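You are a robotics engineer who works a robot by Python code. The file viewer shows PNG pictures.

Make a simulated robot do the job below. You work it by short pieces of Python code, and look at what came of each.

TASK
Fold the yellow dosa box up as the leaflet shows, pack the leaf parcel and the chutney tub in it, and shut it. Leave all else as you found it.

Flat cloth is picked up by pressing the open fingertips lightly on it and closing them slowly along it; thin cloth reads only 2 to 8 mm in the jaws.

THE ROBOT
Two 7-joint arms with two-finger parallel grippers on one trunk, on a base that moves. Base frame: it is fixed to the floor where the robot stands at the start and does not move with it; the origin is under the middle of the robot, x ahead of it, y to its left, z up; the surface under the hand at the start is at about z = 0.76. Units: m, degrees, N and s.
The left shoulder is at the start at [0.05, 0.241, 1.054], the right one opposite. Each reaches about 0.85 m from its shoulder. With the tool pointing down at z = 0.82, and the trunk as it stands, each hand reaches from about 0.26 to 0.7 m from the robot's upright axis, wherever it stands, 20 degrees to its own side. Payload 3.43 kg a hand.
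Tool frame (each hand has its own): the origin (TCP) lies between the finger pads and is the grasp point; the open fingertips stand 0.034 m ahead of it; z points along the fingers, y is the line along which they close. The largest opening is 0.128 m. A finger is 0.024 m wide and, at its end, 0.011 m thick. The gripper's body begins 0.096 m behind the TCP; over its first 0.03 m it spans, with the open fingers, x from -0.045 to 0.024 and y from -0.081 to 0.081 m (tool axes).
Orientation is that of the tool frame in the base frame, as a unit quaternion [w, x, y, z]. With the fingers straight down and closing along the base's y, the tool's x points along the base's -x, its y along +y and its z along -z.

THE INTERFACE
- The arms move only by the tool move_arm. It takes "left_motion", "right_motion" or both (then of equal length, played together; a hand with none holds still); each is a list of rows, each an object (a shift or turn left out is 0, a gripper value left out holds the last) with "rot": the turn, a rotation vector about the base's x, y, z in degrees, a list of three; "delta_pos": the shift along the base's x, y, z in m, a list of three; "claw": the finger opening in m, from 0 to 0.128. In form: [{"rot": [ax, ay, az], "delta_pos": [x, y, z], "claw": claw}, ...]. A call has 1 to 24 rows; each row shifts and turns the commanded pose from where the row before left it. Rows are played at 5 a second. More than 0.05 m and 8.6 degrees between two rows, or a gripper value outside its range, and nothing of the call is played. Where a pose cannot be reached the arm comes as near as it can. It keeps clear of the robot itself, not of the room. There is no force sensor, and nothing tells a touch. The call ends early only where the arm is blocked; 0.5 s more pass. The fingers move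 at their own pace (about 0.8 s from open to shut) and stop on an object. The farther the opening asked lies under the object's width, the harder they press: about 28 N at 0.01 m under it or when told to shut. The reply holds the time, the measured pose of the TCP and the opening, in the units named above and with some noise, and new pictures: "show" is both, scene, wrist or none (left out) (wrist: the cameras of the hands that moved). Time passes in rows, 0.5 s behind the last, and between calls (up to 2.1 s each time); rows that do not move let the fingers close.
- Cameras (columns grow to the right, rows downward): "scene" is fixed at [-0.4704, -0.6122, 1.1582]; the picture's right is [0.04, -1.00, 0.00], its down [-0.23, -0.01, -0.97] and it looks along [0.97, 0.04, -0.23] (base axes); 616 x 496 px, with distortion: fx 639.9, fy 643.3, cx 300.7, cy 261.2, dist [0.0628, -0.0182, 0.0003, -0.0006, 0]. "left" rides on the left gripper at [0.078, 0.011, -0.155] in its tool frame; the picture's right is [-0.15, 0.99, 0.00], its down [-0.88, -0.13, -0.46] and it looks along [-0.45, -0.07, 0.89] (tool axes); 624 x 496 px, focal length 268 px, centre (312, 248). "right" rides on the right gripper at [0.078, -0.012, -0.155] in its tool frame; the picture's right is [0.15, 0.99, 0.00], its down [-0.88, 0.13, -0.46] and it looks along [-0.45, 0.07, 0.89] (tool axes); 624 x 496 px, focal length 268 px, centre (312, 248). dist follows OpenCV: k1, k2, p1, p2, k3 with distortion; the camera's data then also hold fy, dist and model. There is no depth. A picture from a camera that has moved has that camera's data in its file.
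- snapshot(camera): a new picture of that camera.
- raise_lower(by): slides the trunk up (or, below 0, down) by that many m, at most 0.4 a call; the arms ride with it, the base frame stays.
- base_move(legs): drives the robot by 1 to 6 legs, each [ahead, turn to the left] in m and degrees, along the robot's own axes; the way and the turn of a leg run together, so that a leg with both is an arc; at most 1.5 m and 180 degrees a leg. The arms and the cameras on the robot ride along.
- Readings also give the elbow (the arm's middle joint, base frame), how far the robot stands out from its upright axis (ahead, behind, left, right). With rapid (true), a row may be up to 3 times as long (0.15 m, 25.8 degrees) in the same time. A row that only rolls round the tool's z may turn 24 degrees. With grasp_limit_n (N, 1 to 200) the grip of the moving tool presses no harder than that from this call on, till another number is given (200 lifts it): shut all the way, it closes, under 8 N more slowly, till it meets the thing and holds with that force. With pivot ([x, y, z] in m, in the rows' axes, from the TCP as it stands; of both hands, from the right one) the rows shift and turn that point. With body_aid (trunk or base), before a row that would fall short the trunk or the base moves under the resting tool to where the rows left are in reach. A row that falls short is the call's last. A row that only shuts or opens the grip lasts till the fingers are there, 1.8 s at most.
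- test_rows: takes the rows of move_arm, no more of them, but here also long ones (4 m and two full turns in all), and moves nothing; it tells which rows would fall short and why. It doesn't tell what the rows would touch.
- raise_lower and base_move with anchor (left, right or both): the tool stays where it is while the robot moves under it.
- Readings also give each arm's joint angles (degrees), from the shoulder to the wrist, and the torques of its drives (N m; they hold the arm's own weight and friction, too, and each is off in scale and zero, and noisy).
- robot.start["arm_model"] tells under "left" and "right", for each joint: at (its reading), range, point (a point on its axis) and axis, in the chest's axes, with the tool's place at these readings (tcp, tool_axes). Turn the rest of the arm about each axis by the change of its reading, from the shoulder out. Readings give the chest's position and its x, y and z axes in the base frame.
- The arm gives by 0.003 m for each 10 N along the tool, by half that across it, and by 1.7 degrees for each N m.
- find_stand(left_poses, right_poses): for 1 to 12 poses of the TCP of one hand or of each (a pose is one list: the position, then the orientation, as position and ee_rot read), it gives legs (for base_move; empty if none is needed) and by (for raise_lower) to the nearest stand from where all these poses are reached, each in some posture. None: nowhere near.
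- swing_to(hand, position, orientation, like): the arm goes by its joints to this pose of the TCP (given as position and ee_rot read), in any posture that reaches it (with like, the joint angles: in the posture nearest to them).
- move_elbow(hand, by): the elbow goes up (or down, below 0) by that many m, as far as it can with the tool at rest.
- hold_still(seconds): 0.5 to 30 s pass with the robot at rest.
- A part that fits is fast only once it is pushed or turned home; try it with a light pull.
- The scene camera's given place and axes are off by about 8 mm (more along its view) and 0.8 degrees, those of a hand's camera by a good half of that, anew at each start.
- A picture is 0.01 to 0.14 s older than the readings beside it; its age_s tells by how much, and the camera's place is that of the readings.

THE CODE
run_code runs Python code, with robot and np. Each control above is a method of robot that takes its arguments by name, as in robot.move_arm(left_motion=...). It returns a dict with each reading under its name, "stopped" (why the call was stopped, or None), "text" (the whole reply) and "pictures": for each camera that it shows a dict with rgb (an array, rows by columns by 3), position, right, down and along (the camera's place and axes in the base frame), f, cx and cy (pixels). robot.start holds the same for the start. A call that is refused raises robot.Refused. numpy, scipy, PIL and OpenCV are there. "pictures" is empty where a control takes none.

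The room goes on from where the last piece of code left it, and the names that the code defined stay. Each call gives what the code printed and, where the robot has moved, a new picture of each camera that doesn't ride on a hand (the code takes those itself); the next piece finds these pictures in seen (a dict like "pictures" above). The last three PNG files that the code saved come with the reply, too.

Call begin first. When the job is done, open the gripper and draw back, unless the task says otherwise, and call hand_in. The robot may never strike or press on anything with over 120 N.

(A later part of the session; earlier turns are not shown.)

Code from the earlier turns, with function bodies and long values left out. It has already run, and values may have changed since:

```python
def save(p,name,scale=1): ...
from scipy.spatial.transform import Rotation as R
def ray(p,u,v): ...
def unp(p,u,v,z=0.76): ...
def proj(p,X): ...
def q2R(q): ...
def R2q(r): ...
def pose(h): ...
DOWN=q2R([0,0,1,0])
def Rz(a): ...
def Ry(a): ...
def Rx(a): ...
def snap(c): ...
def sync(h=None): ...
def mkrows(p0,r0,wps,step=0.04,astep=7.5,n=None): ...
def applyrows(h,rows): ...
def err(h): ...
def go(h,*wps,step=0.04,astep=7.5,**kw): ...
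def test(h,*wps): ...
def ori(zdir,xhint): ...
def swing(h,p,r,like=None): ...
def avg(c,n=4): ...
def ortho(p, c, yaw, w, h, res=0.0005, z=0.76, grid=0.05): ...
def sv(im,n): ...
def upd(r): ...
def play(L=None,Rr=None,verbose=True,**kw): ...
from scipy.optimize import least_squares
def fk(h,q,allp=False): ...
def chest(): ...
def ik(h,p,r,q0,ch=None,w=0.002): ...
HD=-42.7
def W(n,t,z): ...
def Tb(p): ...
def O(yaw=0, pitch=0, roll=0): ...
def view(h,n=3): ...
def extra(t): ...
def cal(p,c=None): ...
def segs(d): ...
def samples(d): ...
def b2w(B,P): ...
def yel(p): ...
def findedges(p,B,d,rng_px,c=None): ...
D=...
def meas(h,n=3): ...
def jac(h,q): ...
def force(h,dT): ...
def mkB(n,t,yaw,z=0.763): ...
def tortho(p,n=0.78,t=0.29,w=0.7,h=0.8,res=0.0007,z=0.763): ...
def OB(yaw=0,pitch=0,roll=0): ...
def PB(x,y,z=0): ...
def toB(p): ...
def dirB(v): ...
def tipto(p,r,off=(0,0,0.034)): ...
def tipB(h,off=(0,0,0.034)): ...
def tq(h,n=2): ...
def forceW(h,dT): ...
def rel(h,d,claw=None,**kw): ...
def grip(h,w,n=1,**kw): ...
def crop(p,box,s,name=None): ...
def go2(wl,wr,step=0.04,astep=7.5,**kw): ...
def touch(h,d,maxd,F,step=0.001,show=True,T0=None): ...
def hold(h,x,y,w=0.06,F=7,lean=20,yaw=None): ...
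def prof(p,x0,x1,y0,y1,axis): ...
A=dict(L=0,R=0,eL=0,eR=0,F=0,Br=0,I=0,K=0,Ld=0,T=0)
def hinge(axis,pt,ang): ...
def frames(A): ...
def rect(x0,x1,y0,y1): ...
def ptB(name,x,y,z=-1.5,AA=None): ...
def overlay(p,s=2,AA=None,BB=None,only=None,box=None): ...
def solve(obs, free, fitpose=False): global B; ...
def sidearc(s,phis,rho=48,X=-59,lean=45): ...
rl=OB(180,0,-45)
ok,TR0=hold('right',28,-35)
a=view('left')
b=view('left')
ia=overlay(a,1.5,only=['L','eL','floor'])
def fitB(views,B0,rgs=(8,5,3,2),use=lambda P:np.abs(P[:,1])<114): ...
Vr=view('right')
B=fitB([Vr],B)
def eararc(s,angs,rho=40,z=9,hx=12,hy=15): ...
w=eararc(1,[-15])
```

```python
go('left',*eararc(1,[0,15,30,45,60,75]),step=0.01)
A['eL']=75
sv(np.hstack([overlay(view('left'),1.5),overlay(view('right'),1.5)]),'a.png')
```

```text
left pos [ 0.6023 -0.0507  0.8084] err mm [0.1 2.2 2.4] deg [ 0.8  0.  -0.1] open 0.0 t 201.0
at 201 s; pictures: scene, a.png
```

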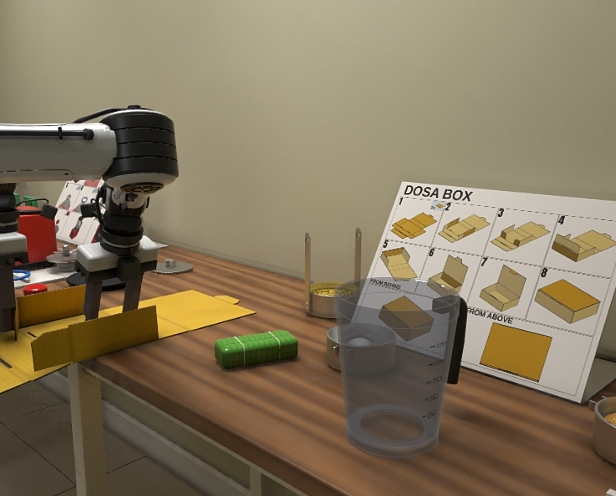

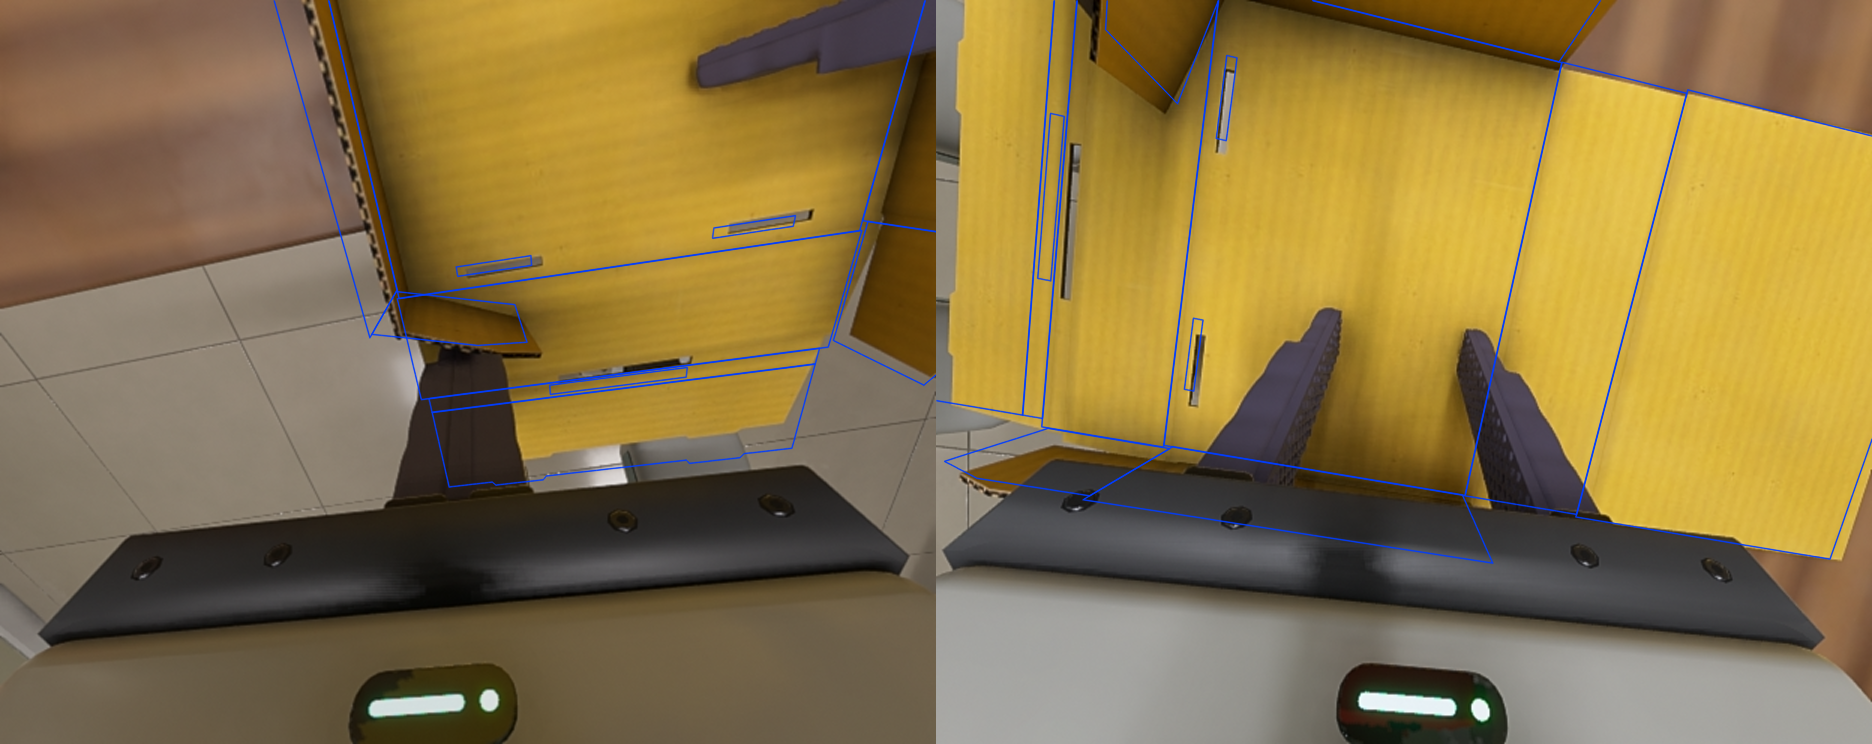

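```python
go('left',*eararc(1,[75],rho=33),*eararc(1,[88,100],rho=33),step=0.005)
A['eL']=100
Vr=view('right');B=fitB([Vr],B,use=lambda P:(np.abs(P[:,1])<114)&(P[:,0]>-80))
sv(np.hstack([overlay(view('left'),1.5),overlay(Vr,1.5)]),'a.png')
```

```text
left pos [ 0.6105 -0.063   0.8071] err mm [-2.7  2.6  1.1] deg [ 0.3  0.2 -0. ] open 0.0 t 202.7
Traceback (most recent call last):
  File "code40", line 4, in <module>
    Vr=view('right');B=fitB([Vr],B,use=lambda P:(np.abs(P[:,1])<114)&(P[:,0]>-80))
                       ~~~~^^^^^^^^^^^^^^^^^^^^^^^^^^^^^^^^^^^^^^^^^^^^^^^^^^^^^^^
  File "code38", line 9, in fitB
    s=least_squares(f,(Bx*[1000,1000,1,1000])[:3],loss='cauchy',f_scale=max(0.7,rg/4))
  File "code38", line 8, in f
    return np.r_[np.concatenate([((proj(cal(p),b2w(b,P[e[:,0].astype(int)]))-e[:,1:3])*e[:,3:]).sum(1) for p,e in zip(views,E) if len(e)]),0.02*(x-np.array(B0[:3])*[1000,1000,1])]
                 ~~~~~~~~~~~~~~^^^^^^^^^^^^^^^^^^^^^^^^^^^^^^^^^^^^^^^^^^^^^^^^^^^^^^^^^^^^^^^^^^^^^^^^^^^^^^^^^^^^^^^^^^^^^^^^^^^^^^^^^^^
ValueError: need at least one array to concatenate
at 203 s; pictures: scene
```

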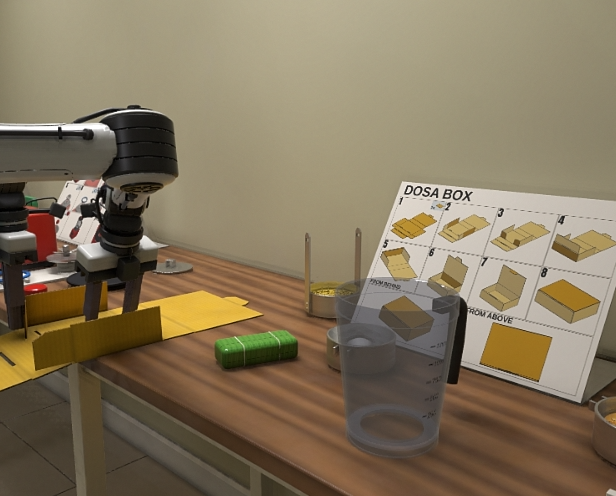

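```python
Vl=view('left')
sv(np.hstack([overlay(Vl,1.5),overlay(Vr,1.5)]),'a.png')
crop(snap('scene'),(0,250,300,410),4,'b.png');print(tipB('right'),err('right'),Rz(-B[2]).apply(forceW('right',tq('right')-TR0)))
```

```text
[ 26.9592 -33.196    4.2685] (array([ 2.2909, -1.0766,  4.4172]), array([-0.3161,  0.2587,  0.037 ])) [ 1.5142 -3.7233  5.8562]
at 203 s; pictures: a.png, b.png
```

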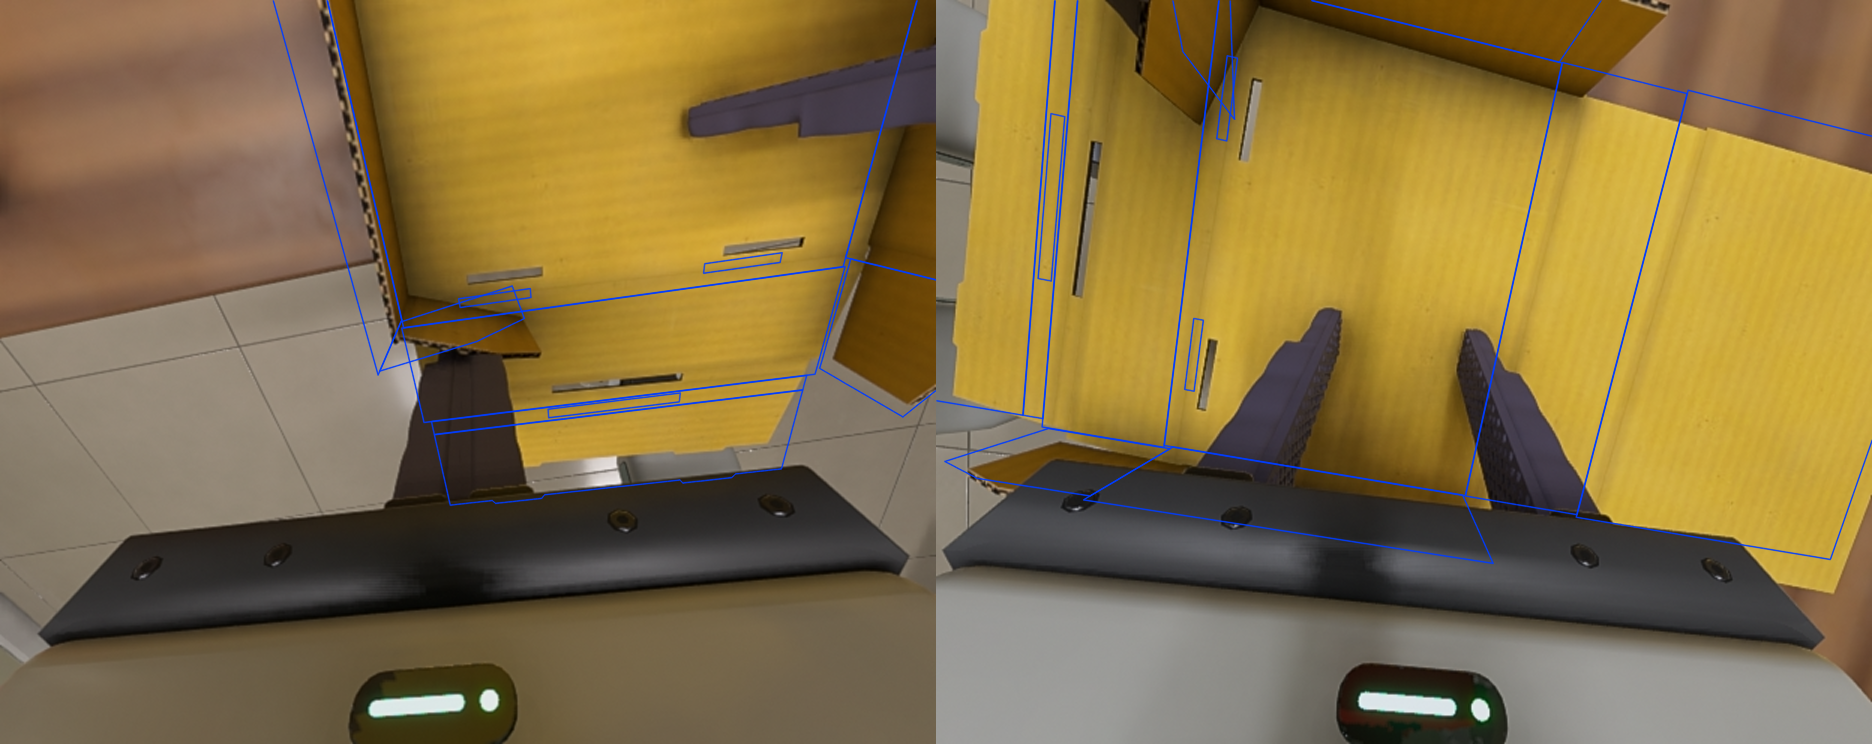

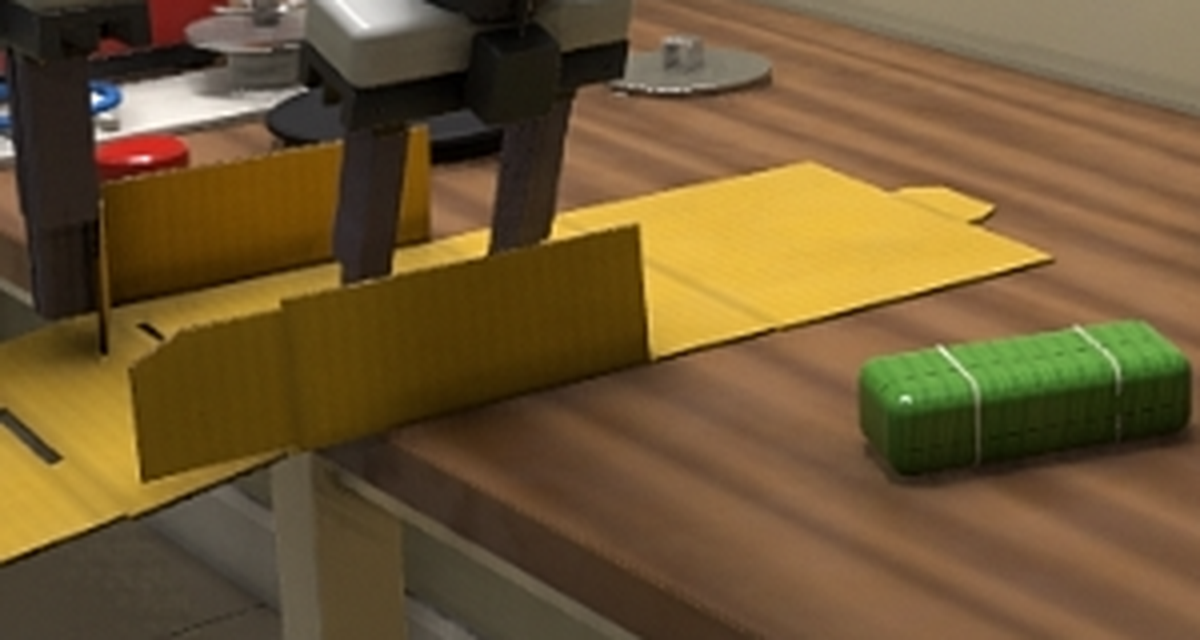

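```python
go('left',*eararc(1,[80,60,40,20,0],rho=36,z=12),step=0.012)
Vr=view('right');Vl=view('left')
B=fitB([Vr,Vl],mkB(0.588,0.279,-4.5),rgs=(16,10,5,3,2),use=lambda P:(np.abs(P[:,1])<114)&(P[:,0]>-80))
A['eL']=25
sv(np.hstack([overlay(Vl,1.5),overlay(Vr,1.5)]),'a.png')
```

```text
left pos [ 0.6302 -0.012   0.8068] err mm [-1.9 -1.2 -2.2] deg [-0.1  0.3  0.1] open 0.0 t 205.1
B n,t [0.5883 0.2774] yaw -4.88 res 0.18 56
at 205 s; pictures: scene, a.png
```

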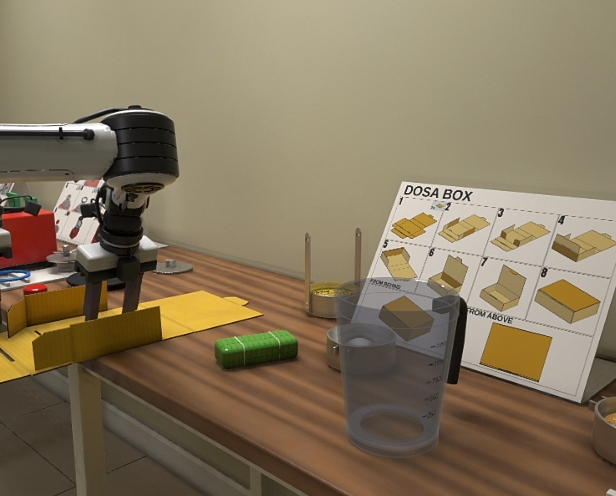

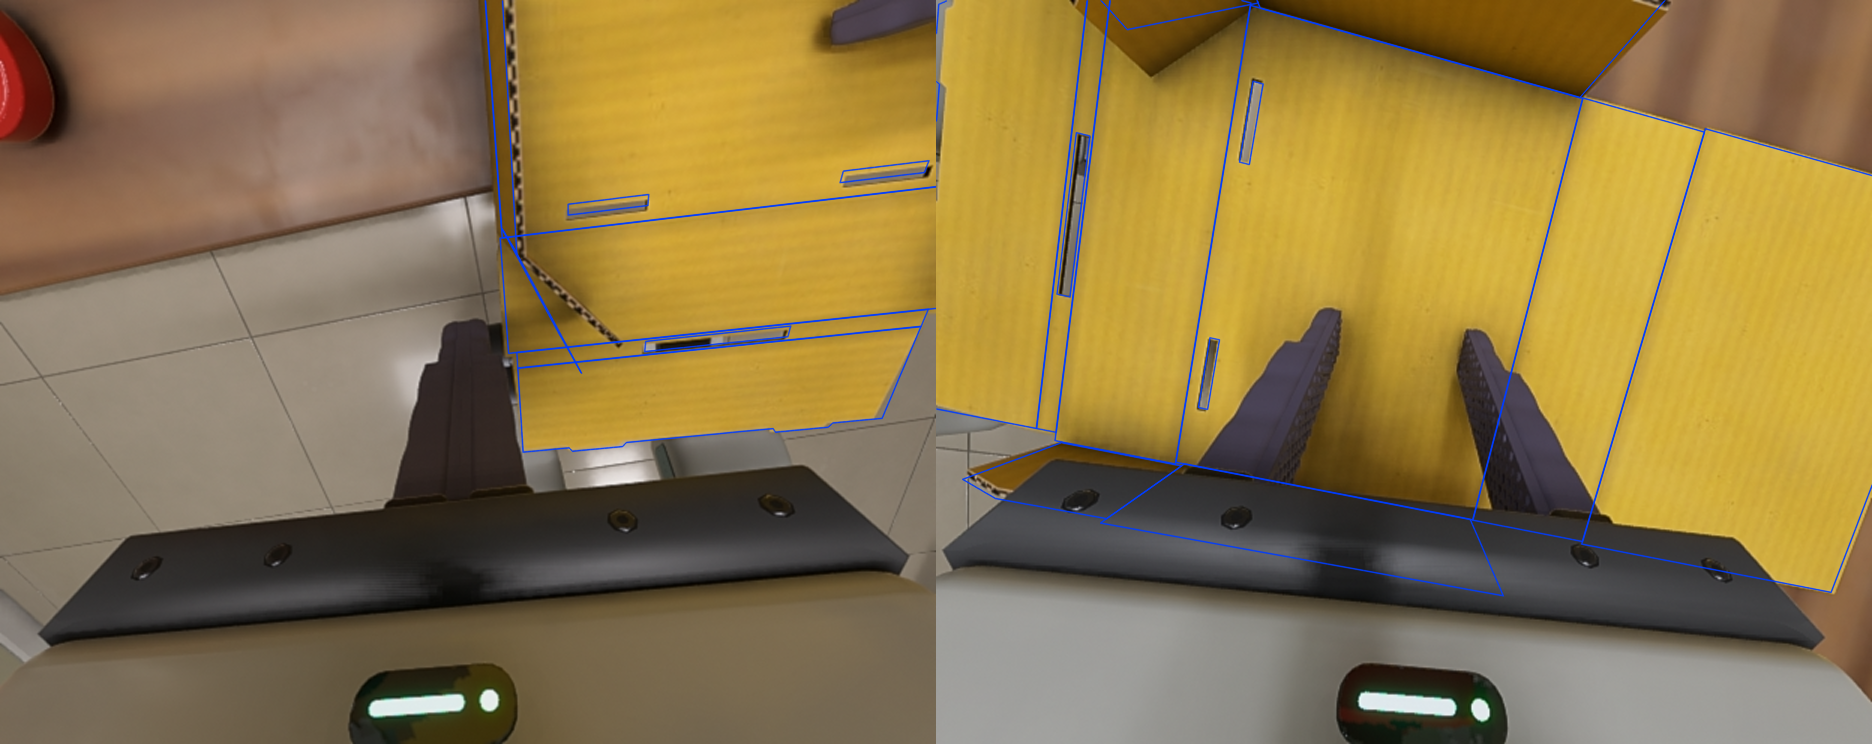

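```python
A['eL']=43
def eararc(s,angs,rho=38,z=9,lean=14,dz=0.0,drho=0):
    w=[]
    for i,th in enumerate(angs):
        a=np.radians(th);u=np.array([-np.cos(a),-s*np.sin(a),0]);m=np.array([-np.sin(a),s*np.cos(a),0])
        ax=np.cross([0,0,1.],m);rb=R.from_rotvec(ax*lean,degrees=True)*Rz(180)*DOWN
        C=rb.apply([[x,y,0] for x in(-12,12) for y in(-11,11)])
        h=-(C@m).min()+1.5;k=i/max(1,len(angs)-1)
        c=np.array([-78,s*111,0])+(rho+drho*k)*u+h*m+[0,0,z+dz*k-C[:,2].min()]
        r=Rz(B[2])*rb;w.append((tipto(PB(*c),r),r))
    return w
go('left',*eararc(1,[10,30],z=5,rho=42),step=0.012)
go('left',*eararc(1,[40,52,64,76,88,100],z=5,dz=9,rho=42,drho=-4),step=0.008)
A['eL']=100
sv(np.hstack([overlay(view('left'),1.5),overlay(view('right'),1.5)]),'a.png')
```

```text
left pos [ 0.6169 -0.0274  0.8042] err mm [-0.4 -1.1 -0.5] deg [ 0.1 -0.   0.1] open 0.0 t 206.2
left pos [ 0.6067 -0.079   0.8145] err mm [-1.7 -0.3  1.2] deg [0.1 0.1 0. ] open 0.0 t 208.9
at 209 s; pictures: scene, a.png
```

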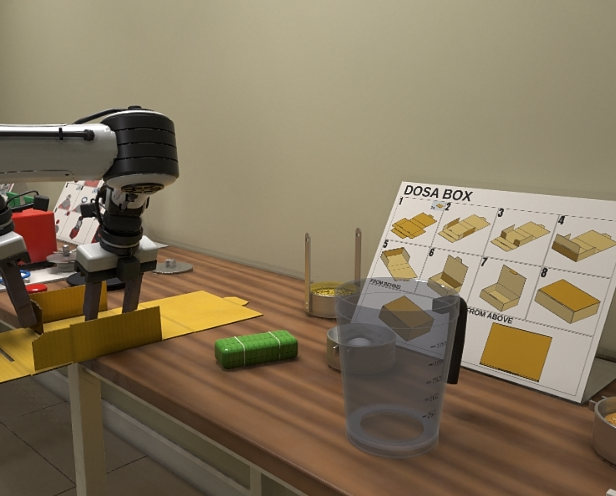

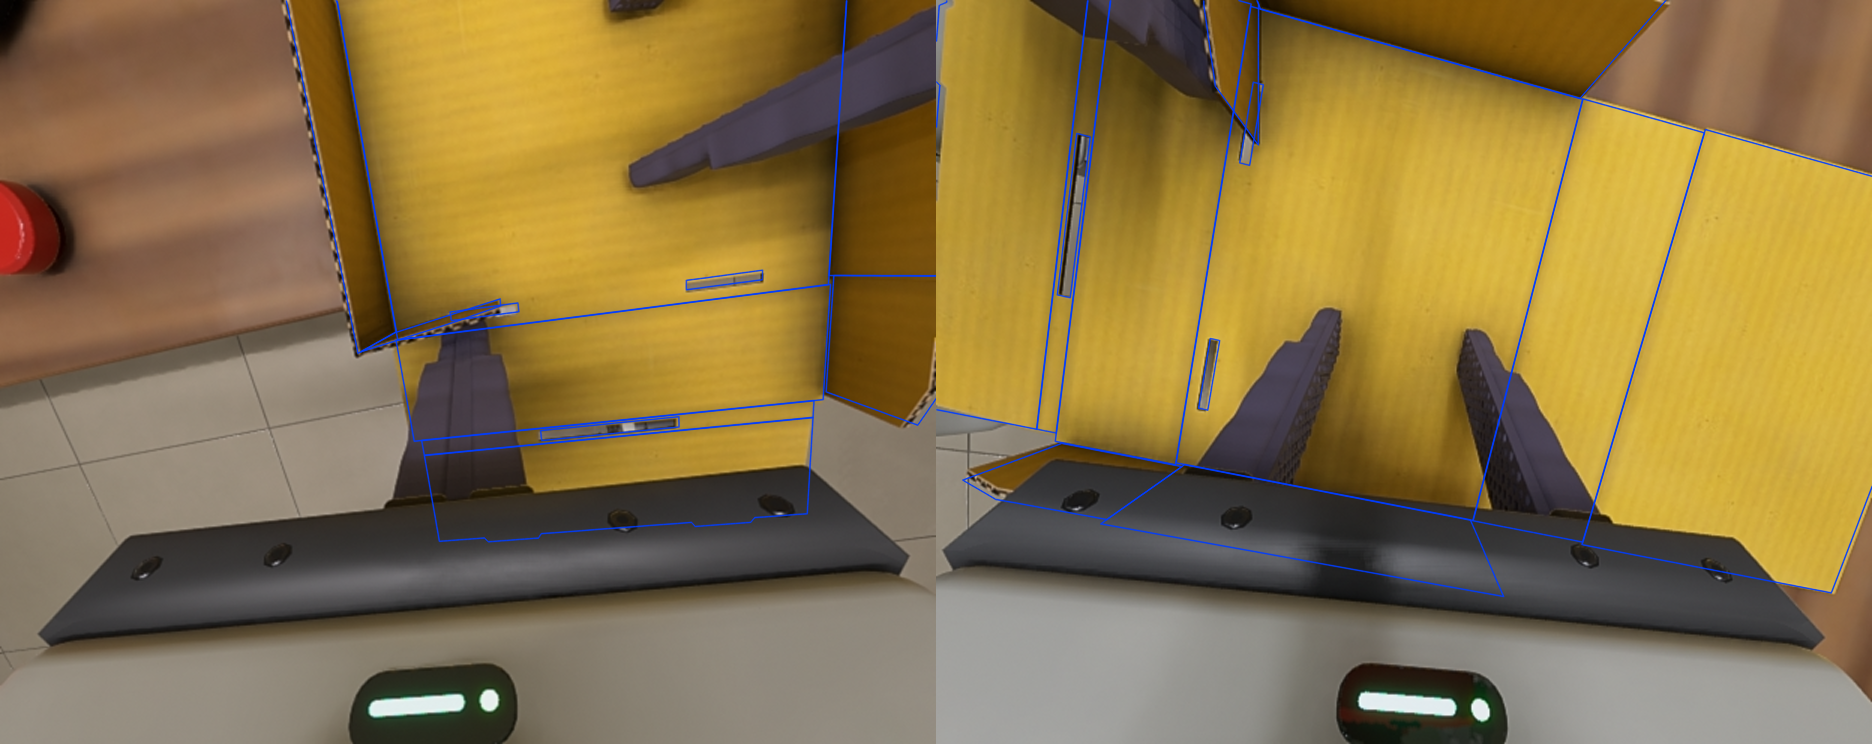

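```python
go('left',*eararc(1,[108,116],z=14,rho=38),step=0.008)
upd(robot.hold_still(seconds=1))
go('left',*eararc(1,[100,85,65],z=14,rho=38),step=0.01)
A['eL']=88
sv(np.hstack([overlay(view('left'),1.5),overlay(view('right'),1.5)]),'a.png')
```

```text
left pos [ 0.6115 -0.09    0.8125] err mm [-1.3 -1.2 -1.3] deg [0.  0.3 0.1] open 0.0 t 210.4
left pos [ 0.6037 -0.0513  0.8123] err mm [-2.5 -0.9 -1.4] deg [-0.1  0.1  0. ] open 0.0 t 213.1
at 213 s; pictures: scene, a.png
```

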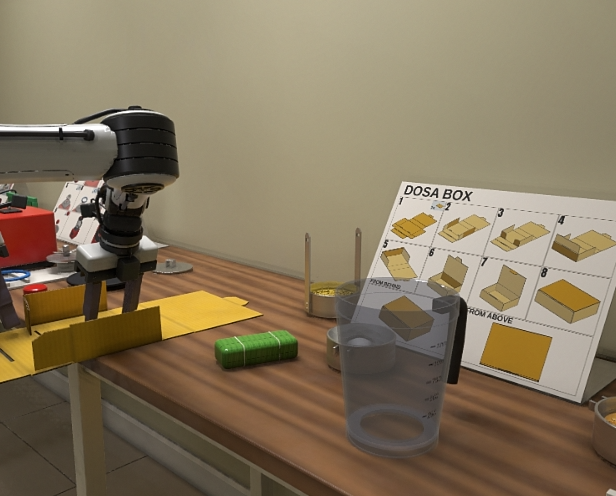

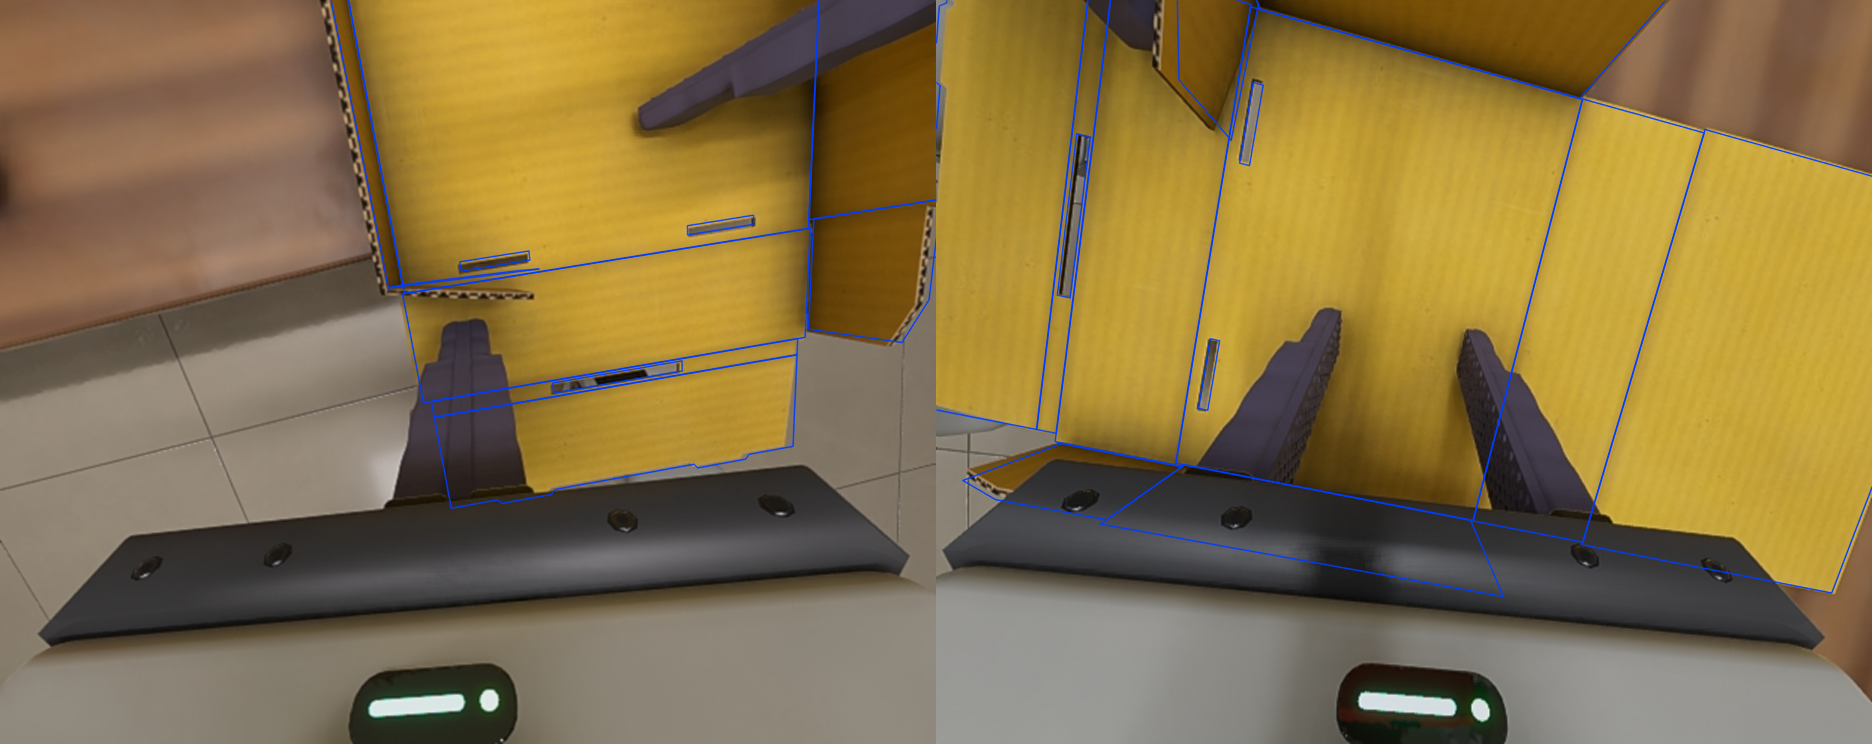

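```python
go('left',*eararc(1,[80,95,108,118,128],z=12,rho=39),step=0.009)
upd(robot.hold_still(seconds=1))
go('left',*eararc(1,[112,95,70],z=12,rho=39),step=0.01)
A['eL']=88
sv(np.hstack([overlay(view('left'),1.5),overlay(view('right'),1.5)]),'a.png')
```

```text
left pos [ 0.6175 -0.0956  0.8104] err mm [-0.7  1.2 -1.5] deg [-0.3  0.3  0. ] open 0.0 t 215.4
left pos [ 0.6018 -0.0552  0.8104] err mm [-2.7 -0.2 -1.2] deg [-0.1  0.   0.2] open 0.0 t 218.2
at 218 s; pictures: scene, a.png
```

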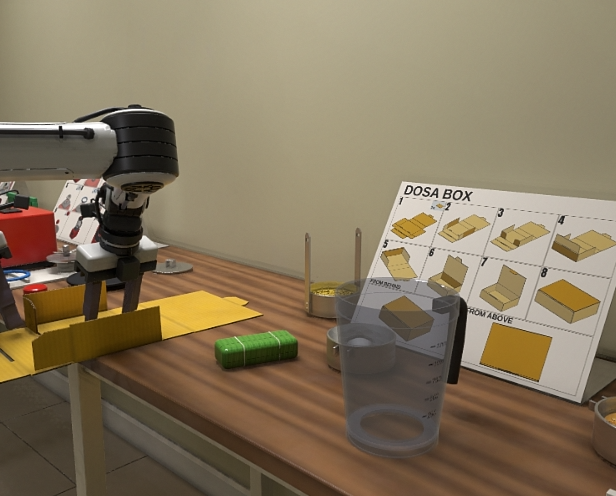

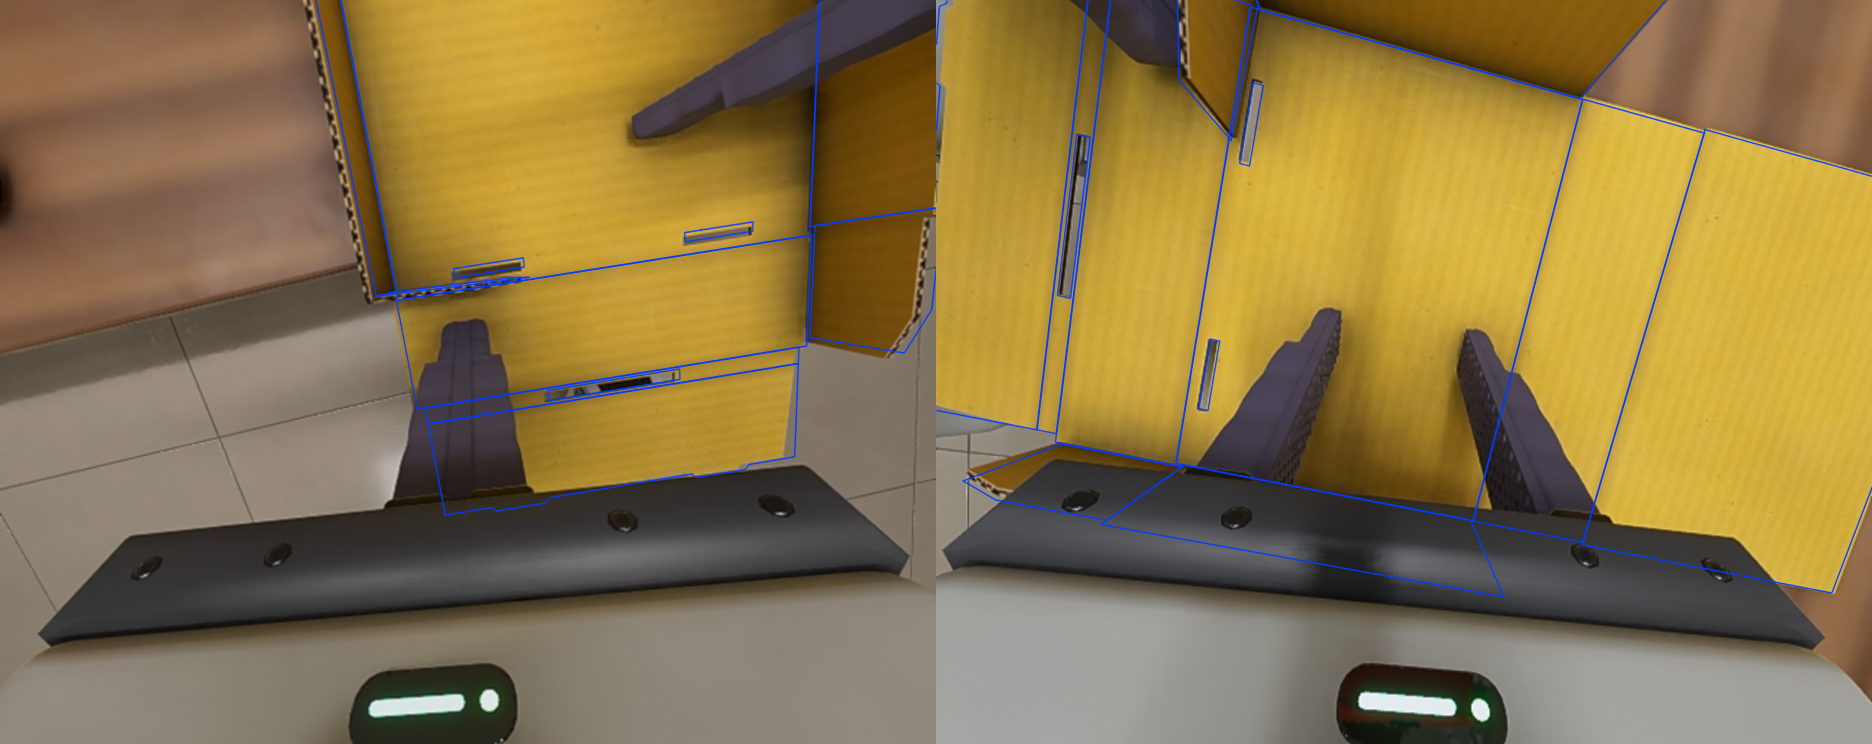

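```python
A.update(eL=88,L=88.5,R=93)
rel('left',[-5,0,85])
rel('right',[0,0,25]);rel('right',[0,-30,80])
w=eararc(-1,[-18],z=3,rho=42)
r=OB(-135,0,10)
go('right',(tipto(PB(-60,-140,110),r),r,0),(w[0][0]+dirB([0,-0.01,0.07]),w[0][1]))
r=OB(135,0,-10);go('left',(tipto(PB(-30,70,105),r),r))
ok,TL0=hold('left',35,50,w=0.05,F=11,lean=22)
Vl=view('left');Vr=view('right');B=fitB([Vr,Vl],B)
w=eararc(-1,[-18],z=3,rho=42);go('right',*w)
sv(np.hstack([overlay(Vl,1.5),overlay(view('right'),1.5)]),'a.png')
```

```text
left pos [ 0.6002 -0.0529  0.8975] err mm [-1.  -1.6  0.9] deg [ 0.1 -0.   0.2] open 0.0 t 219.3
right pos [ 0.6073 -0.2294  0.8194] err mm [ 2.   1.8 -0.5] deg [-0.3  0.2 -0.1] open 0.0599 t 219.9
right pos [ 0.5828 -0.2482  0.9032] err mm [-0.4  3.3  3.3] deg [-0.2  0.2  0.1] open 0.0599 t 221.0
right pos [ 0.4341 -0.2184  0.8744] err mm [3.6 0.4 2. ] deg [ 0.2  0.2 -0.3] open 0.0 t 224.3
left pos [ 0.6563 -0.1221  0.901 ] err mm [-0.  -0.4 -0.5] deg [0.  0.3 0. ] open 0.0 t 226.0
left pos [ 0.6894 -0.1795  0.8003] err mm [-1.  -0.9 -2.5] deg [ 0.1  0.2 -0. ] open 0.0496 t 228.5
left touch: tip [35.5 48.1  4.4] lag 5.1 F [-2.3  2.9 11.4]
B n,t [0.5882 0.279 ] yaw -5.39 res 0.65 100
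right pos [ 0.44   -0.2092  0.8075] err mm [ 1.3 -0.   5.1] deg [ 0.2 -0.1  0. ] open 0.0 t 232.5
at 232 s; pictures: scene, a.png
```

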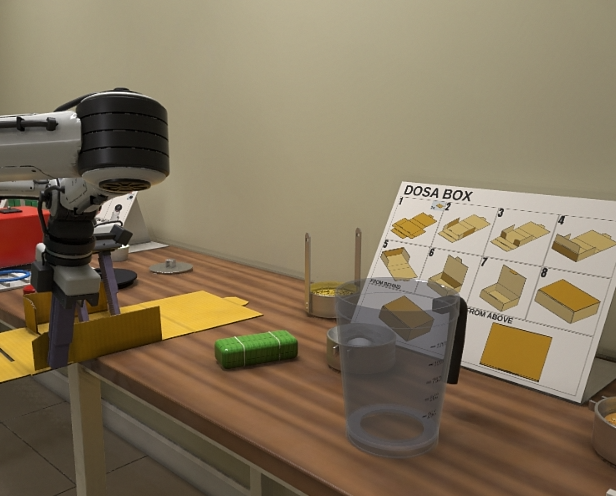

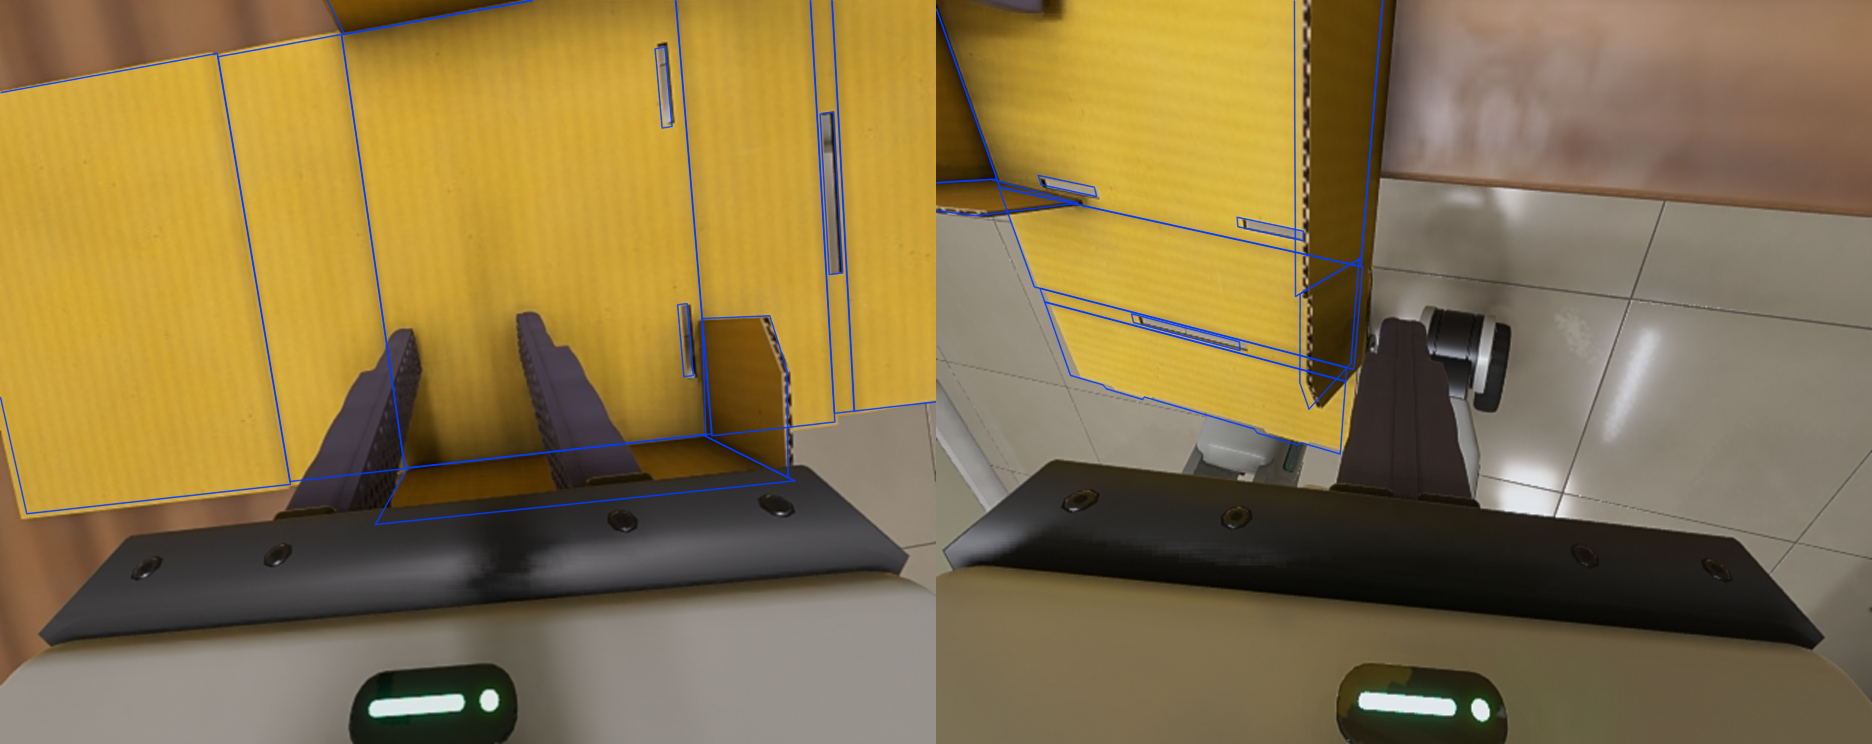

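```python
go('right',*eararc(-1,[0,15,30,45,60],z=3,dz=3,rho=42),step=0.01)
A['eR']=60;i1=overlay(view('right'),1)
go('right',*eararc(-1,[40,15],z=4,rho=42),step=0.012)
go('right',*eararc(-1,[30,40,52,64,76,88,100],z=4,dz=10,rho=42,drho=-4),step=0.008)
A['eR']=100
sv(np.hstack([i1,overlay(view('left'),1),overlay(view('right'),1)]),'a.png')
```

```text
right pos [ 0.4761 -0.1608  0.8072] err mm [0.2 1.4 1.4] deg [-0.2  0.1 -0.1] open 0.0 t 234.8
right pos [ 0.4488 -0.182   0.8043] err mm [1.6 0.9 1. ] deg [-0.1 -0.3  0.2] open 0.0 t 236.1
right pos [ 0.5088 -0.1705  0.8123] err mm [ 1.9 -0.2 -1. ] deg [ 0.1 -0.   0.3] open 0.0 t 239.6
at 240 s; pictures: scene, a.png
```

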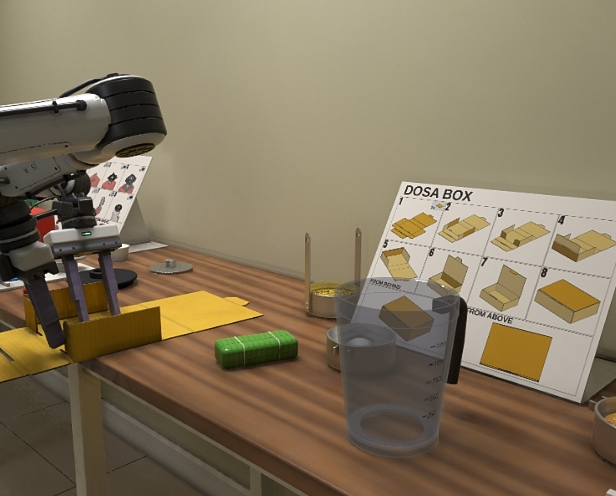

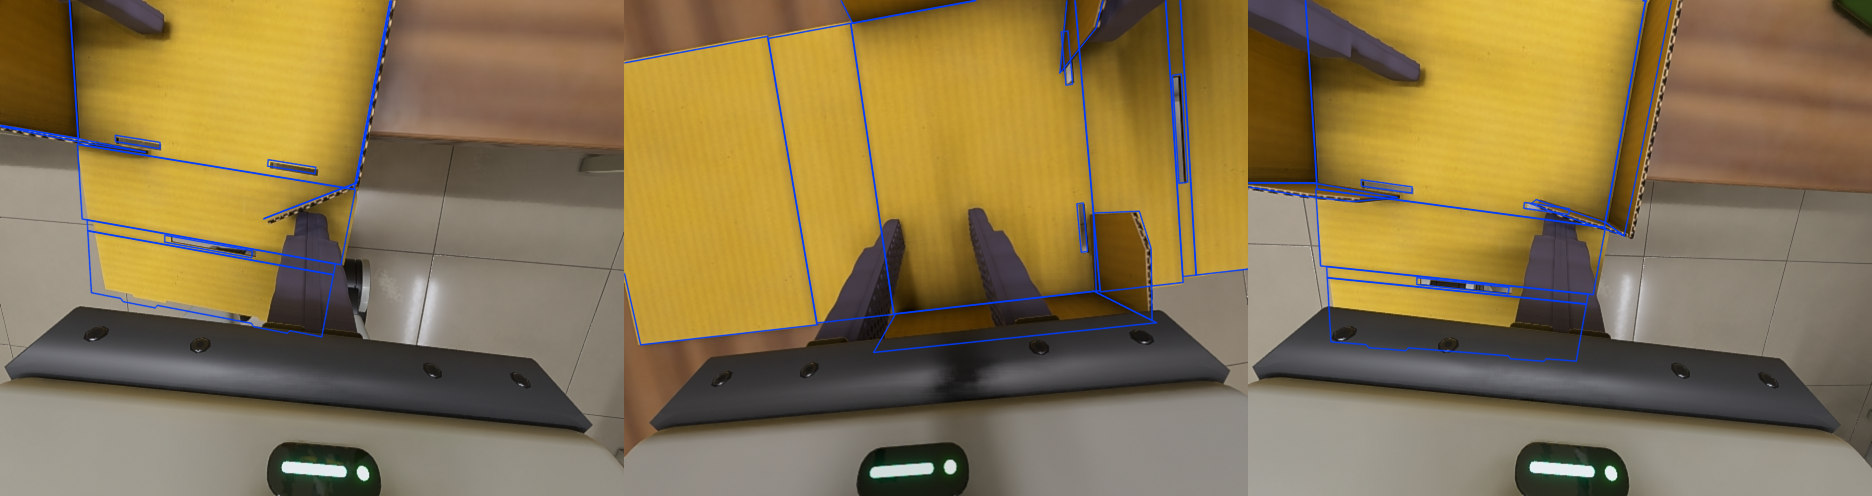

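```python
go('right',*eararc(-1,[108,118,128],z=12,rho=39),step=0.009)
upd(robot.hold_still(seconds=1))
go('right',*eararc(-1,[112,95,70],z=12,rho=39),step=0.01)
A['eR']=88;A['R']=90
sv(np.hstack([overlay(view('left'),1.5),overlay(view('right'),1.5)]),'a.png')
```

```text
right pos [ 0.526  -0.1822  0.8117] err mm [ 2.  -0.3 -0.2] deg [ 0.3  0.1 -0.1] open 0.0 t 240.7
right pos [ 0.4854 -0.165   0.8126] err mm [ 1.7 -0.9  1. ] deg [ 0.3  0.1 -0.2] open 0.0 t 243.5
at 243 s; pictures: scene, a.png
```

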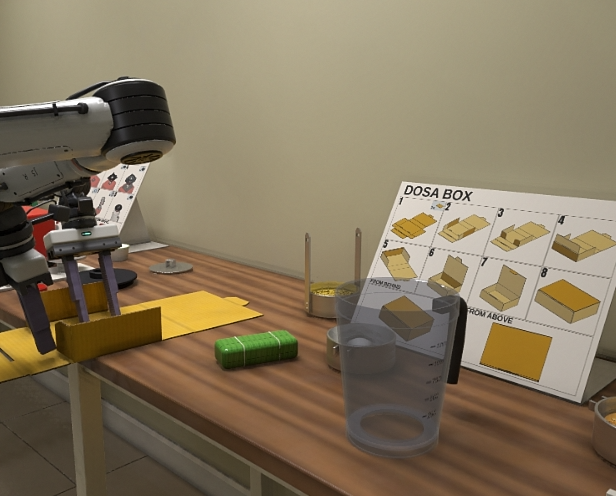

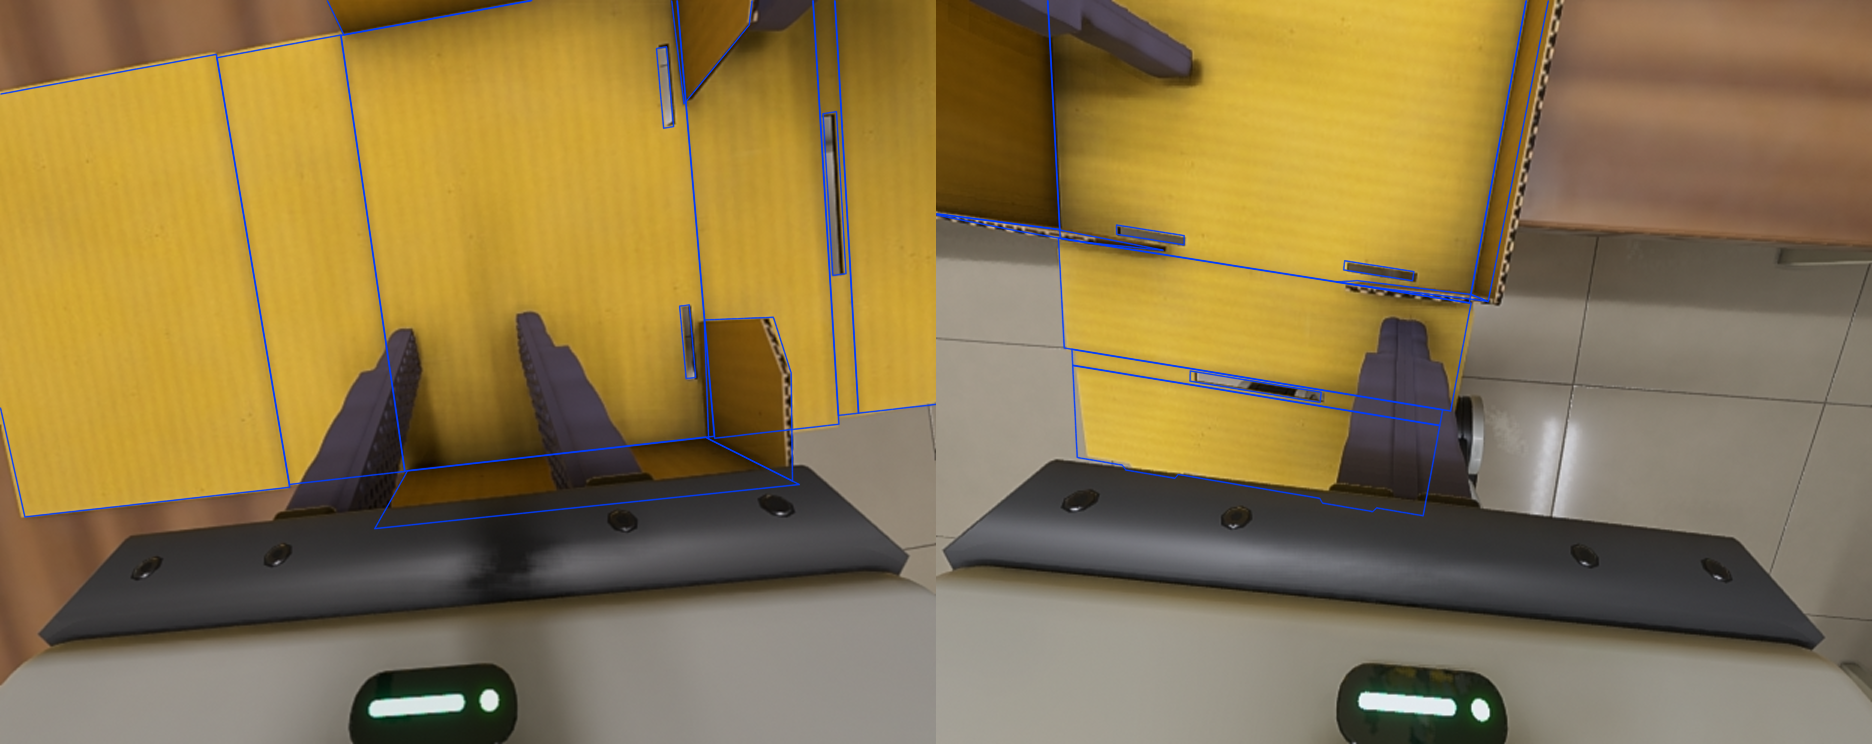

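```python
rel('right',[-10,0,90])
rel('left',[0,0,15])
r=OB(90,0,-25)
go('left',(tipto(PB(72,35,22),r),r,0.11),(tipto(PB(72,35,9),r),r))
ok,TL0=touch('left',[0,0,-1],0.02,14)
Vl=view('left');Vr=view('right');B=fitB([Vr,Vl],B)
# finger geometry, from the tip centre, tool axes (shut)
def fingerpts(w=0):
    P=[]
    for d in np.arange(0,128,2.):
        hy=(11 if d<36 else 17)+w/2
        for x in(-12,12):
            for y in(-hy,hy): P.append([x,y,-d])
    return np.array(P)
def place(rb,c,m,Ytip,Yedge=107.5,u=None,dmax=None,w=0,soft=1.5):
    # tip centre (box mm) so that the finger touches the plane (point c, outward normal m) at c in X-z
    P=rb.apply(fingerpts(w));P=P[np.abs(P[:,1]+Ytip)<=Yedge+1]
    h=P@m;wt=np.exp(-(h-h.min())/soft);pc=(P*wt[:,None]).sum(0)/wt.sum()
    pc=pc+m*(h.min()-pc@m)
    return np.array([c[0]-pc[0],Ytip,c[2]-pc[2]])
def rbox(yaw=0,pitch=0,roll=0): return Rx(roll)*Ry(-pitch)*Rz(yaw)*DOWN
def flapwp(F,Br,I,d,roll,pitch=0,Y=-45,gap=0,w=0):
    AA=dict(A,F=F,Br=Br,I=I);T=frames(AA)['I'];c=(T@[-152.8-d,0,-3-gap,1])[:3];m=-T[:3,2]
    rb=rbox(180,pitch,roll);t=place(rb,c,m,Y,w=w);r=Rz(B[2])*rb
    return (tipto(PB(*t),r),r)
stB=[(0,0,0,40,70),(10,4,3,40,70),(20,9,7,40,70),(30,14,11,40,68),(42,19,16,40,62),(55,21,17,40,55),(68,21,17,40,48),(80,21,17,40,40),(91,23,18,40,32),(91,35,28,40,22),(91,50,32,40,12)]
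w0=flapwp(0,0,0,40,70,gap=18);w00=(w0[0]+dirB([0,-0.085,0.0]),w0[1]);wup=(w0[0]+dirB([0.02,-0.085,0.12]),OB(180,0,45))
W_=[flapwp(*s) for s in stB]
for w in [wup,w00,w0]+W_: print(toB(w[0]+w[1].apply([0,0,.034])).round(0))
print(test('right',wup,w00,w0,*W_))
```

```text
right pos [ 0.4794 -0.1585  0.9005] err mm [ 2.4 -1.9 -1.1] deg [ 0.3  0.1 -0.2] open 0.0 t 244.6
left pos [ 0.69   -0.1786  0.8094] err mm [-0.4  0.   0.6] deg [ 0.2  0.2 -0.1] open 0.0496 t 245.3
left pos [ 0.7083 -0.2144  0.8022] err mm [ 2.   0.  -0.6] deg [0.3 0.4 0. ] open 0.1096 t 246.3
left touch: tip [73.5 34.3  4.5] lag 5.4 F [-1.9  2.7 14. ]
B n,t [0.5881 0.2801] yaw -5.14 res 0.38 119
[-173. -138.   46.]
[-193. -130.  -62.]
[-193.  -45.  -62.]
[-193.  -45.  -44.]
[-202.  -45.  -19.]
[-194.  -45.    6.]
[-179.  -45.   25.]
[-156.  -45.   39.]
[-132.  -45.   85.]
[-109.  -45.  106.]
[-87. -45. 109.]
[-65. -45. 104.]
[-53. -45.  90.]
[-44. -45.  74.]
right hand would fall short: row 1, 2, 3, 4, 5, 6, 7, 8 (row 1: joint 4 at its end (1 is at the shoulder); short by 0.09 m and 32.0 degrees; another posture of the arm reaches the last pose; with body_aid the robot looks for a place from which the rows are in reach)
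at 251 s; pictures: scene
```

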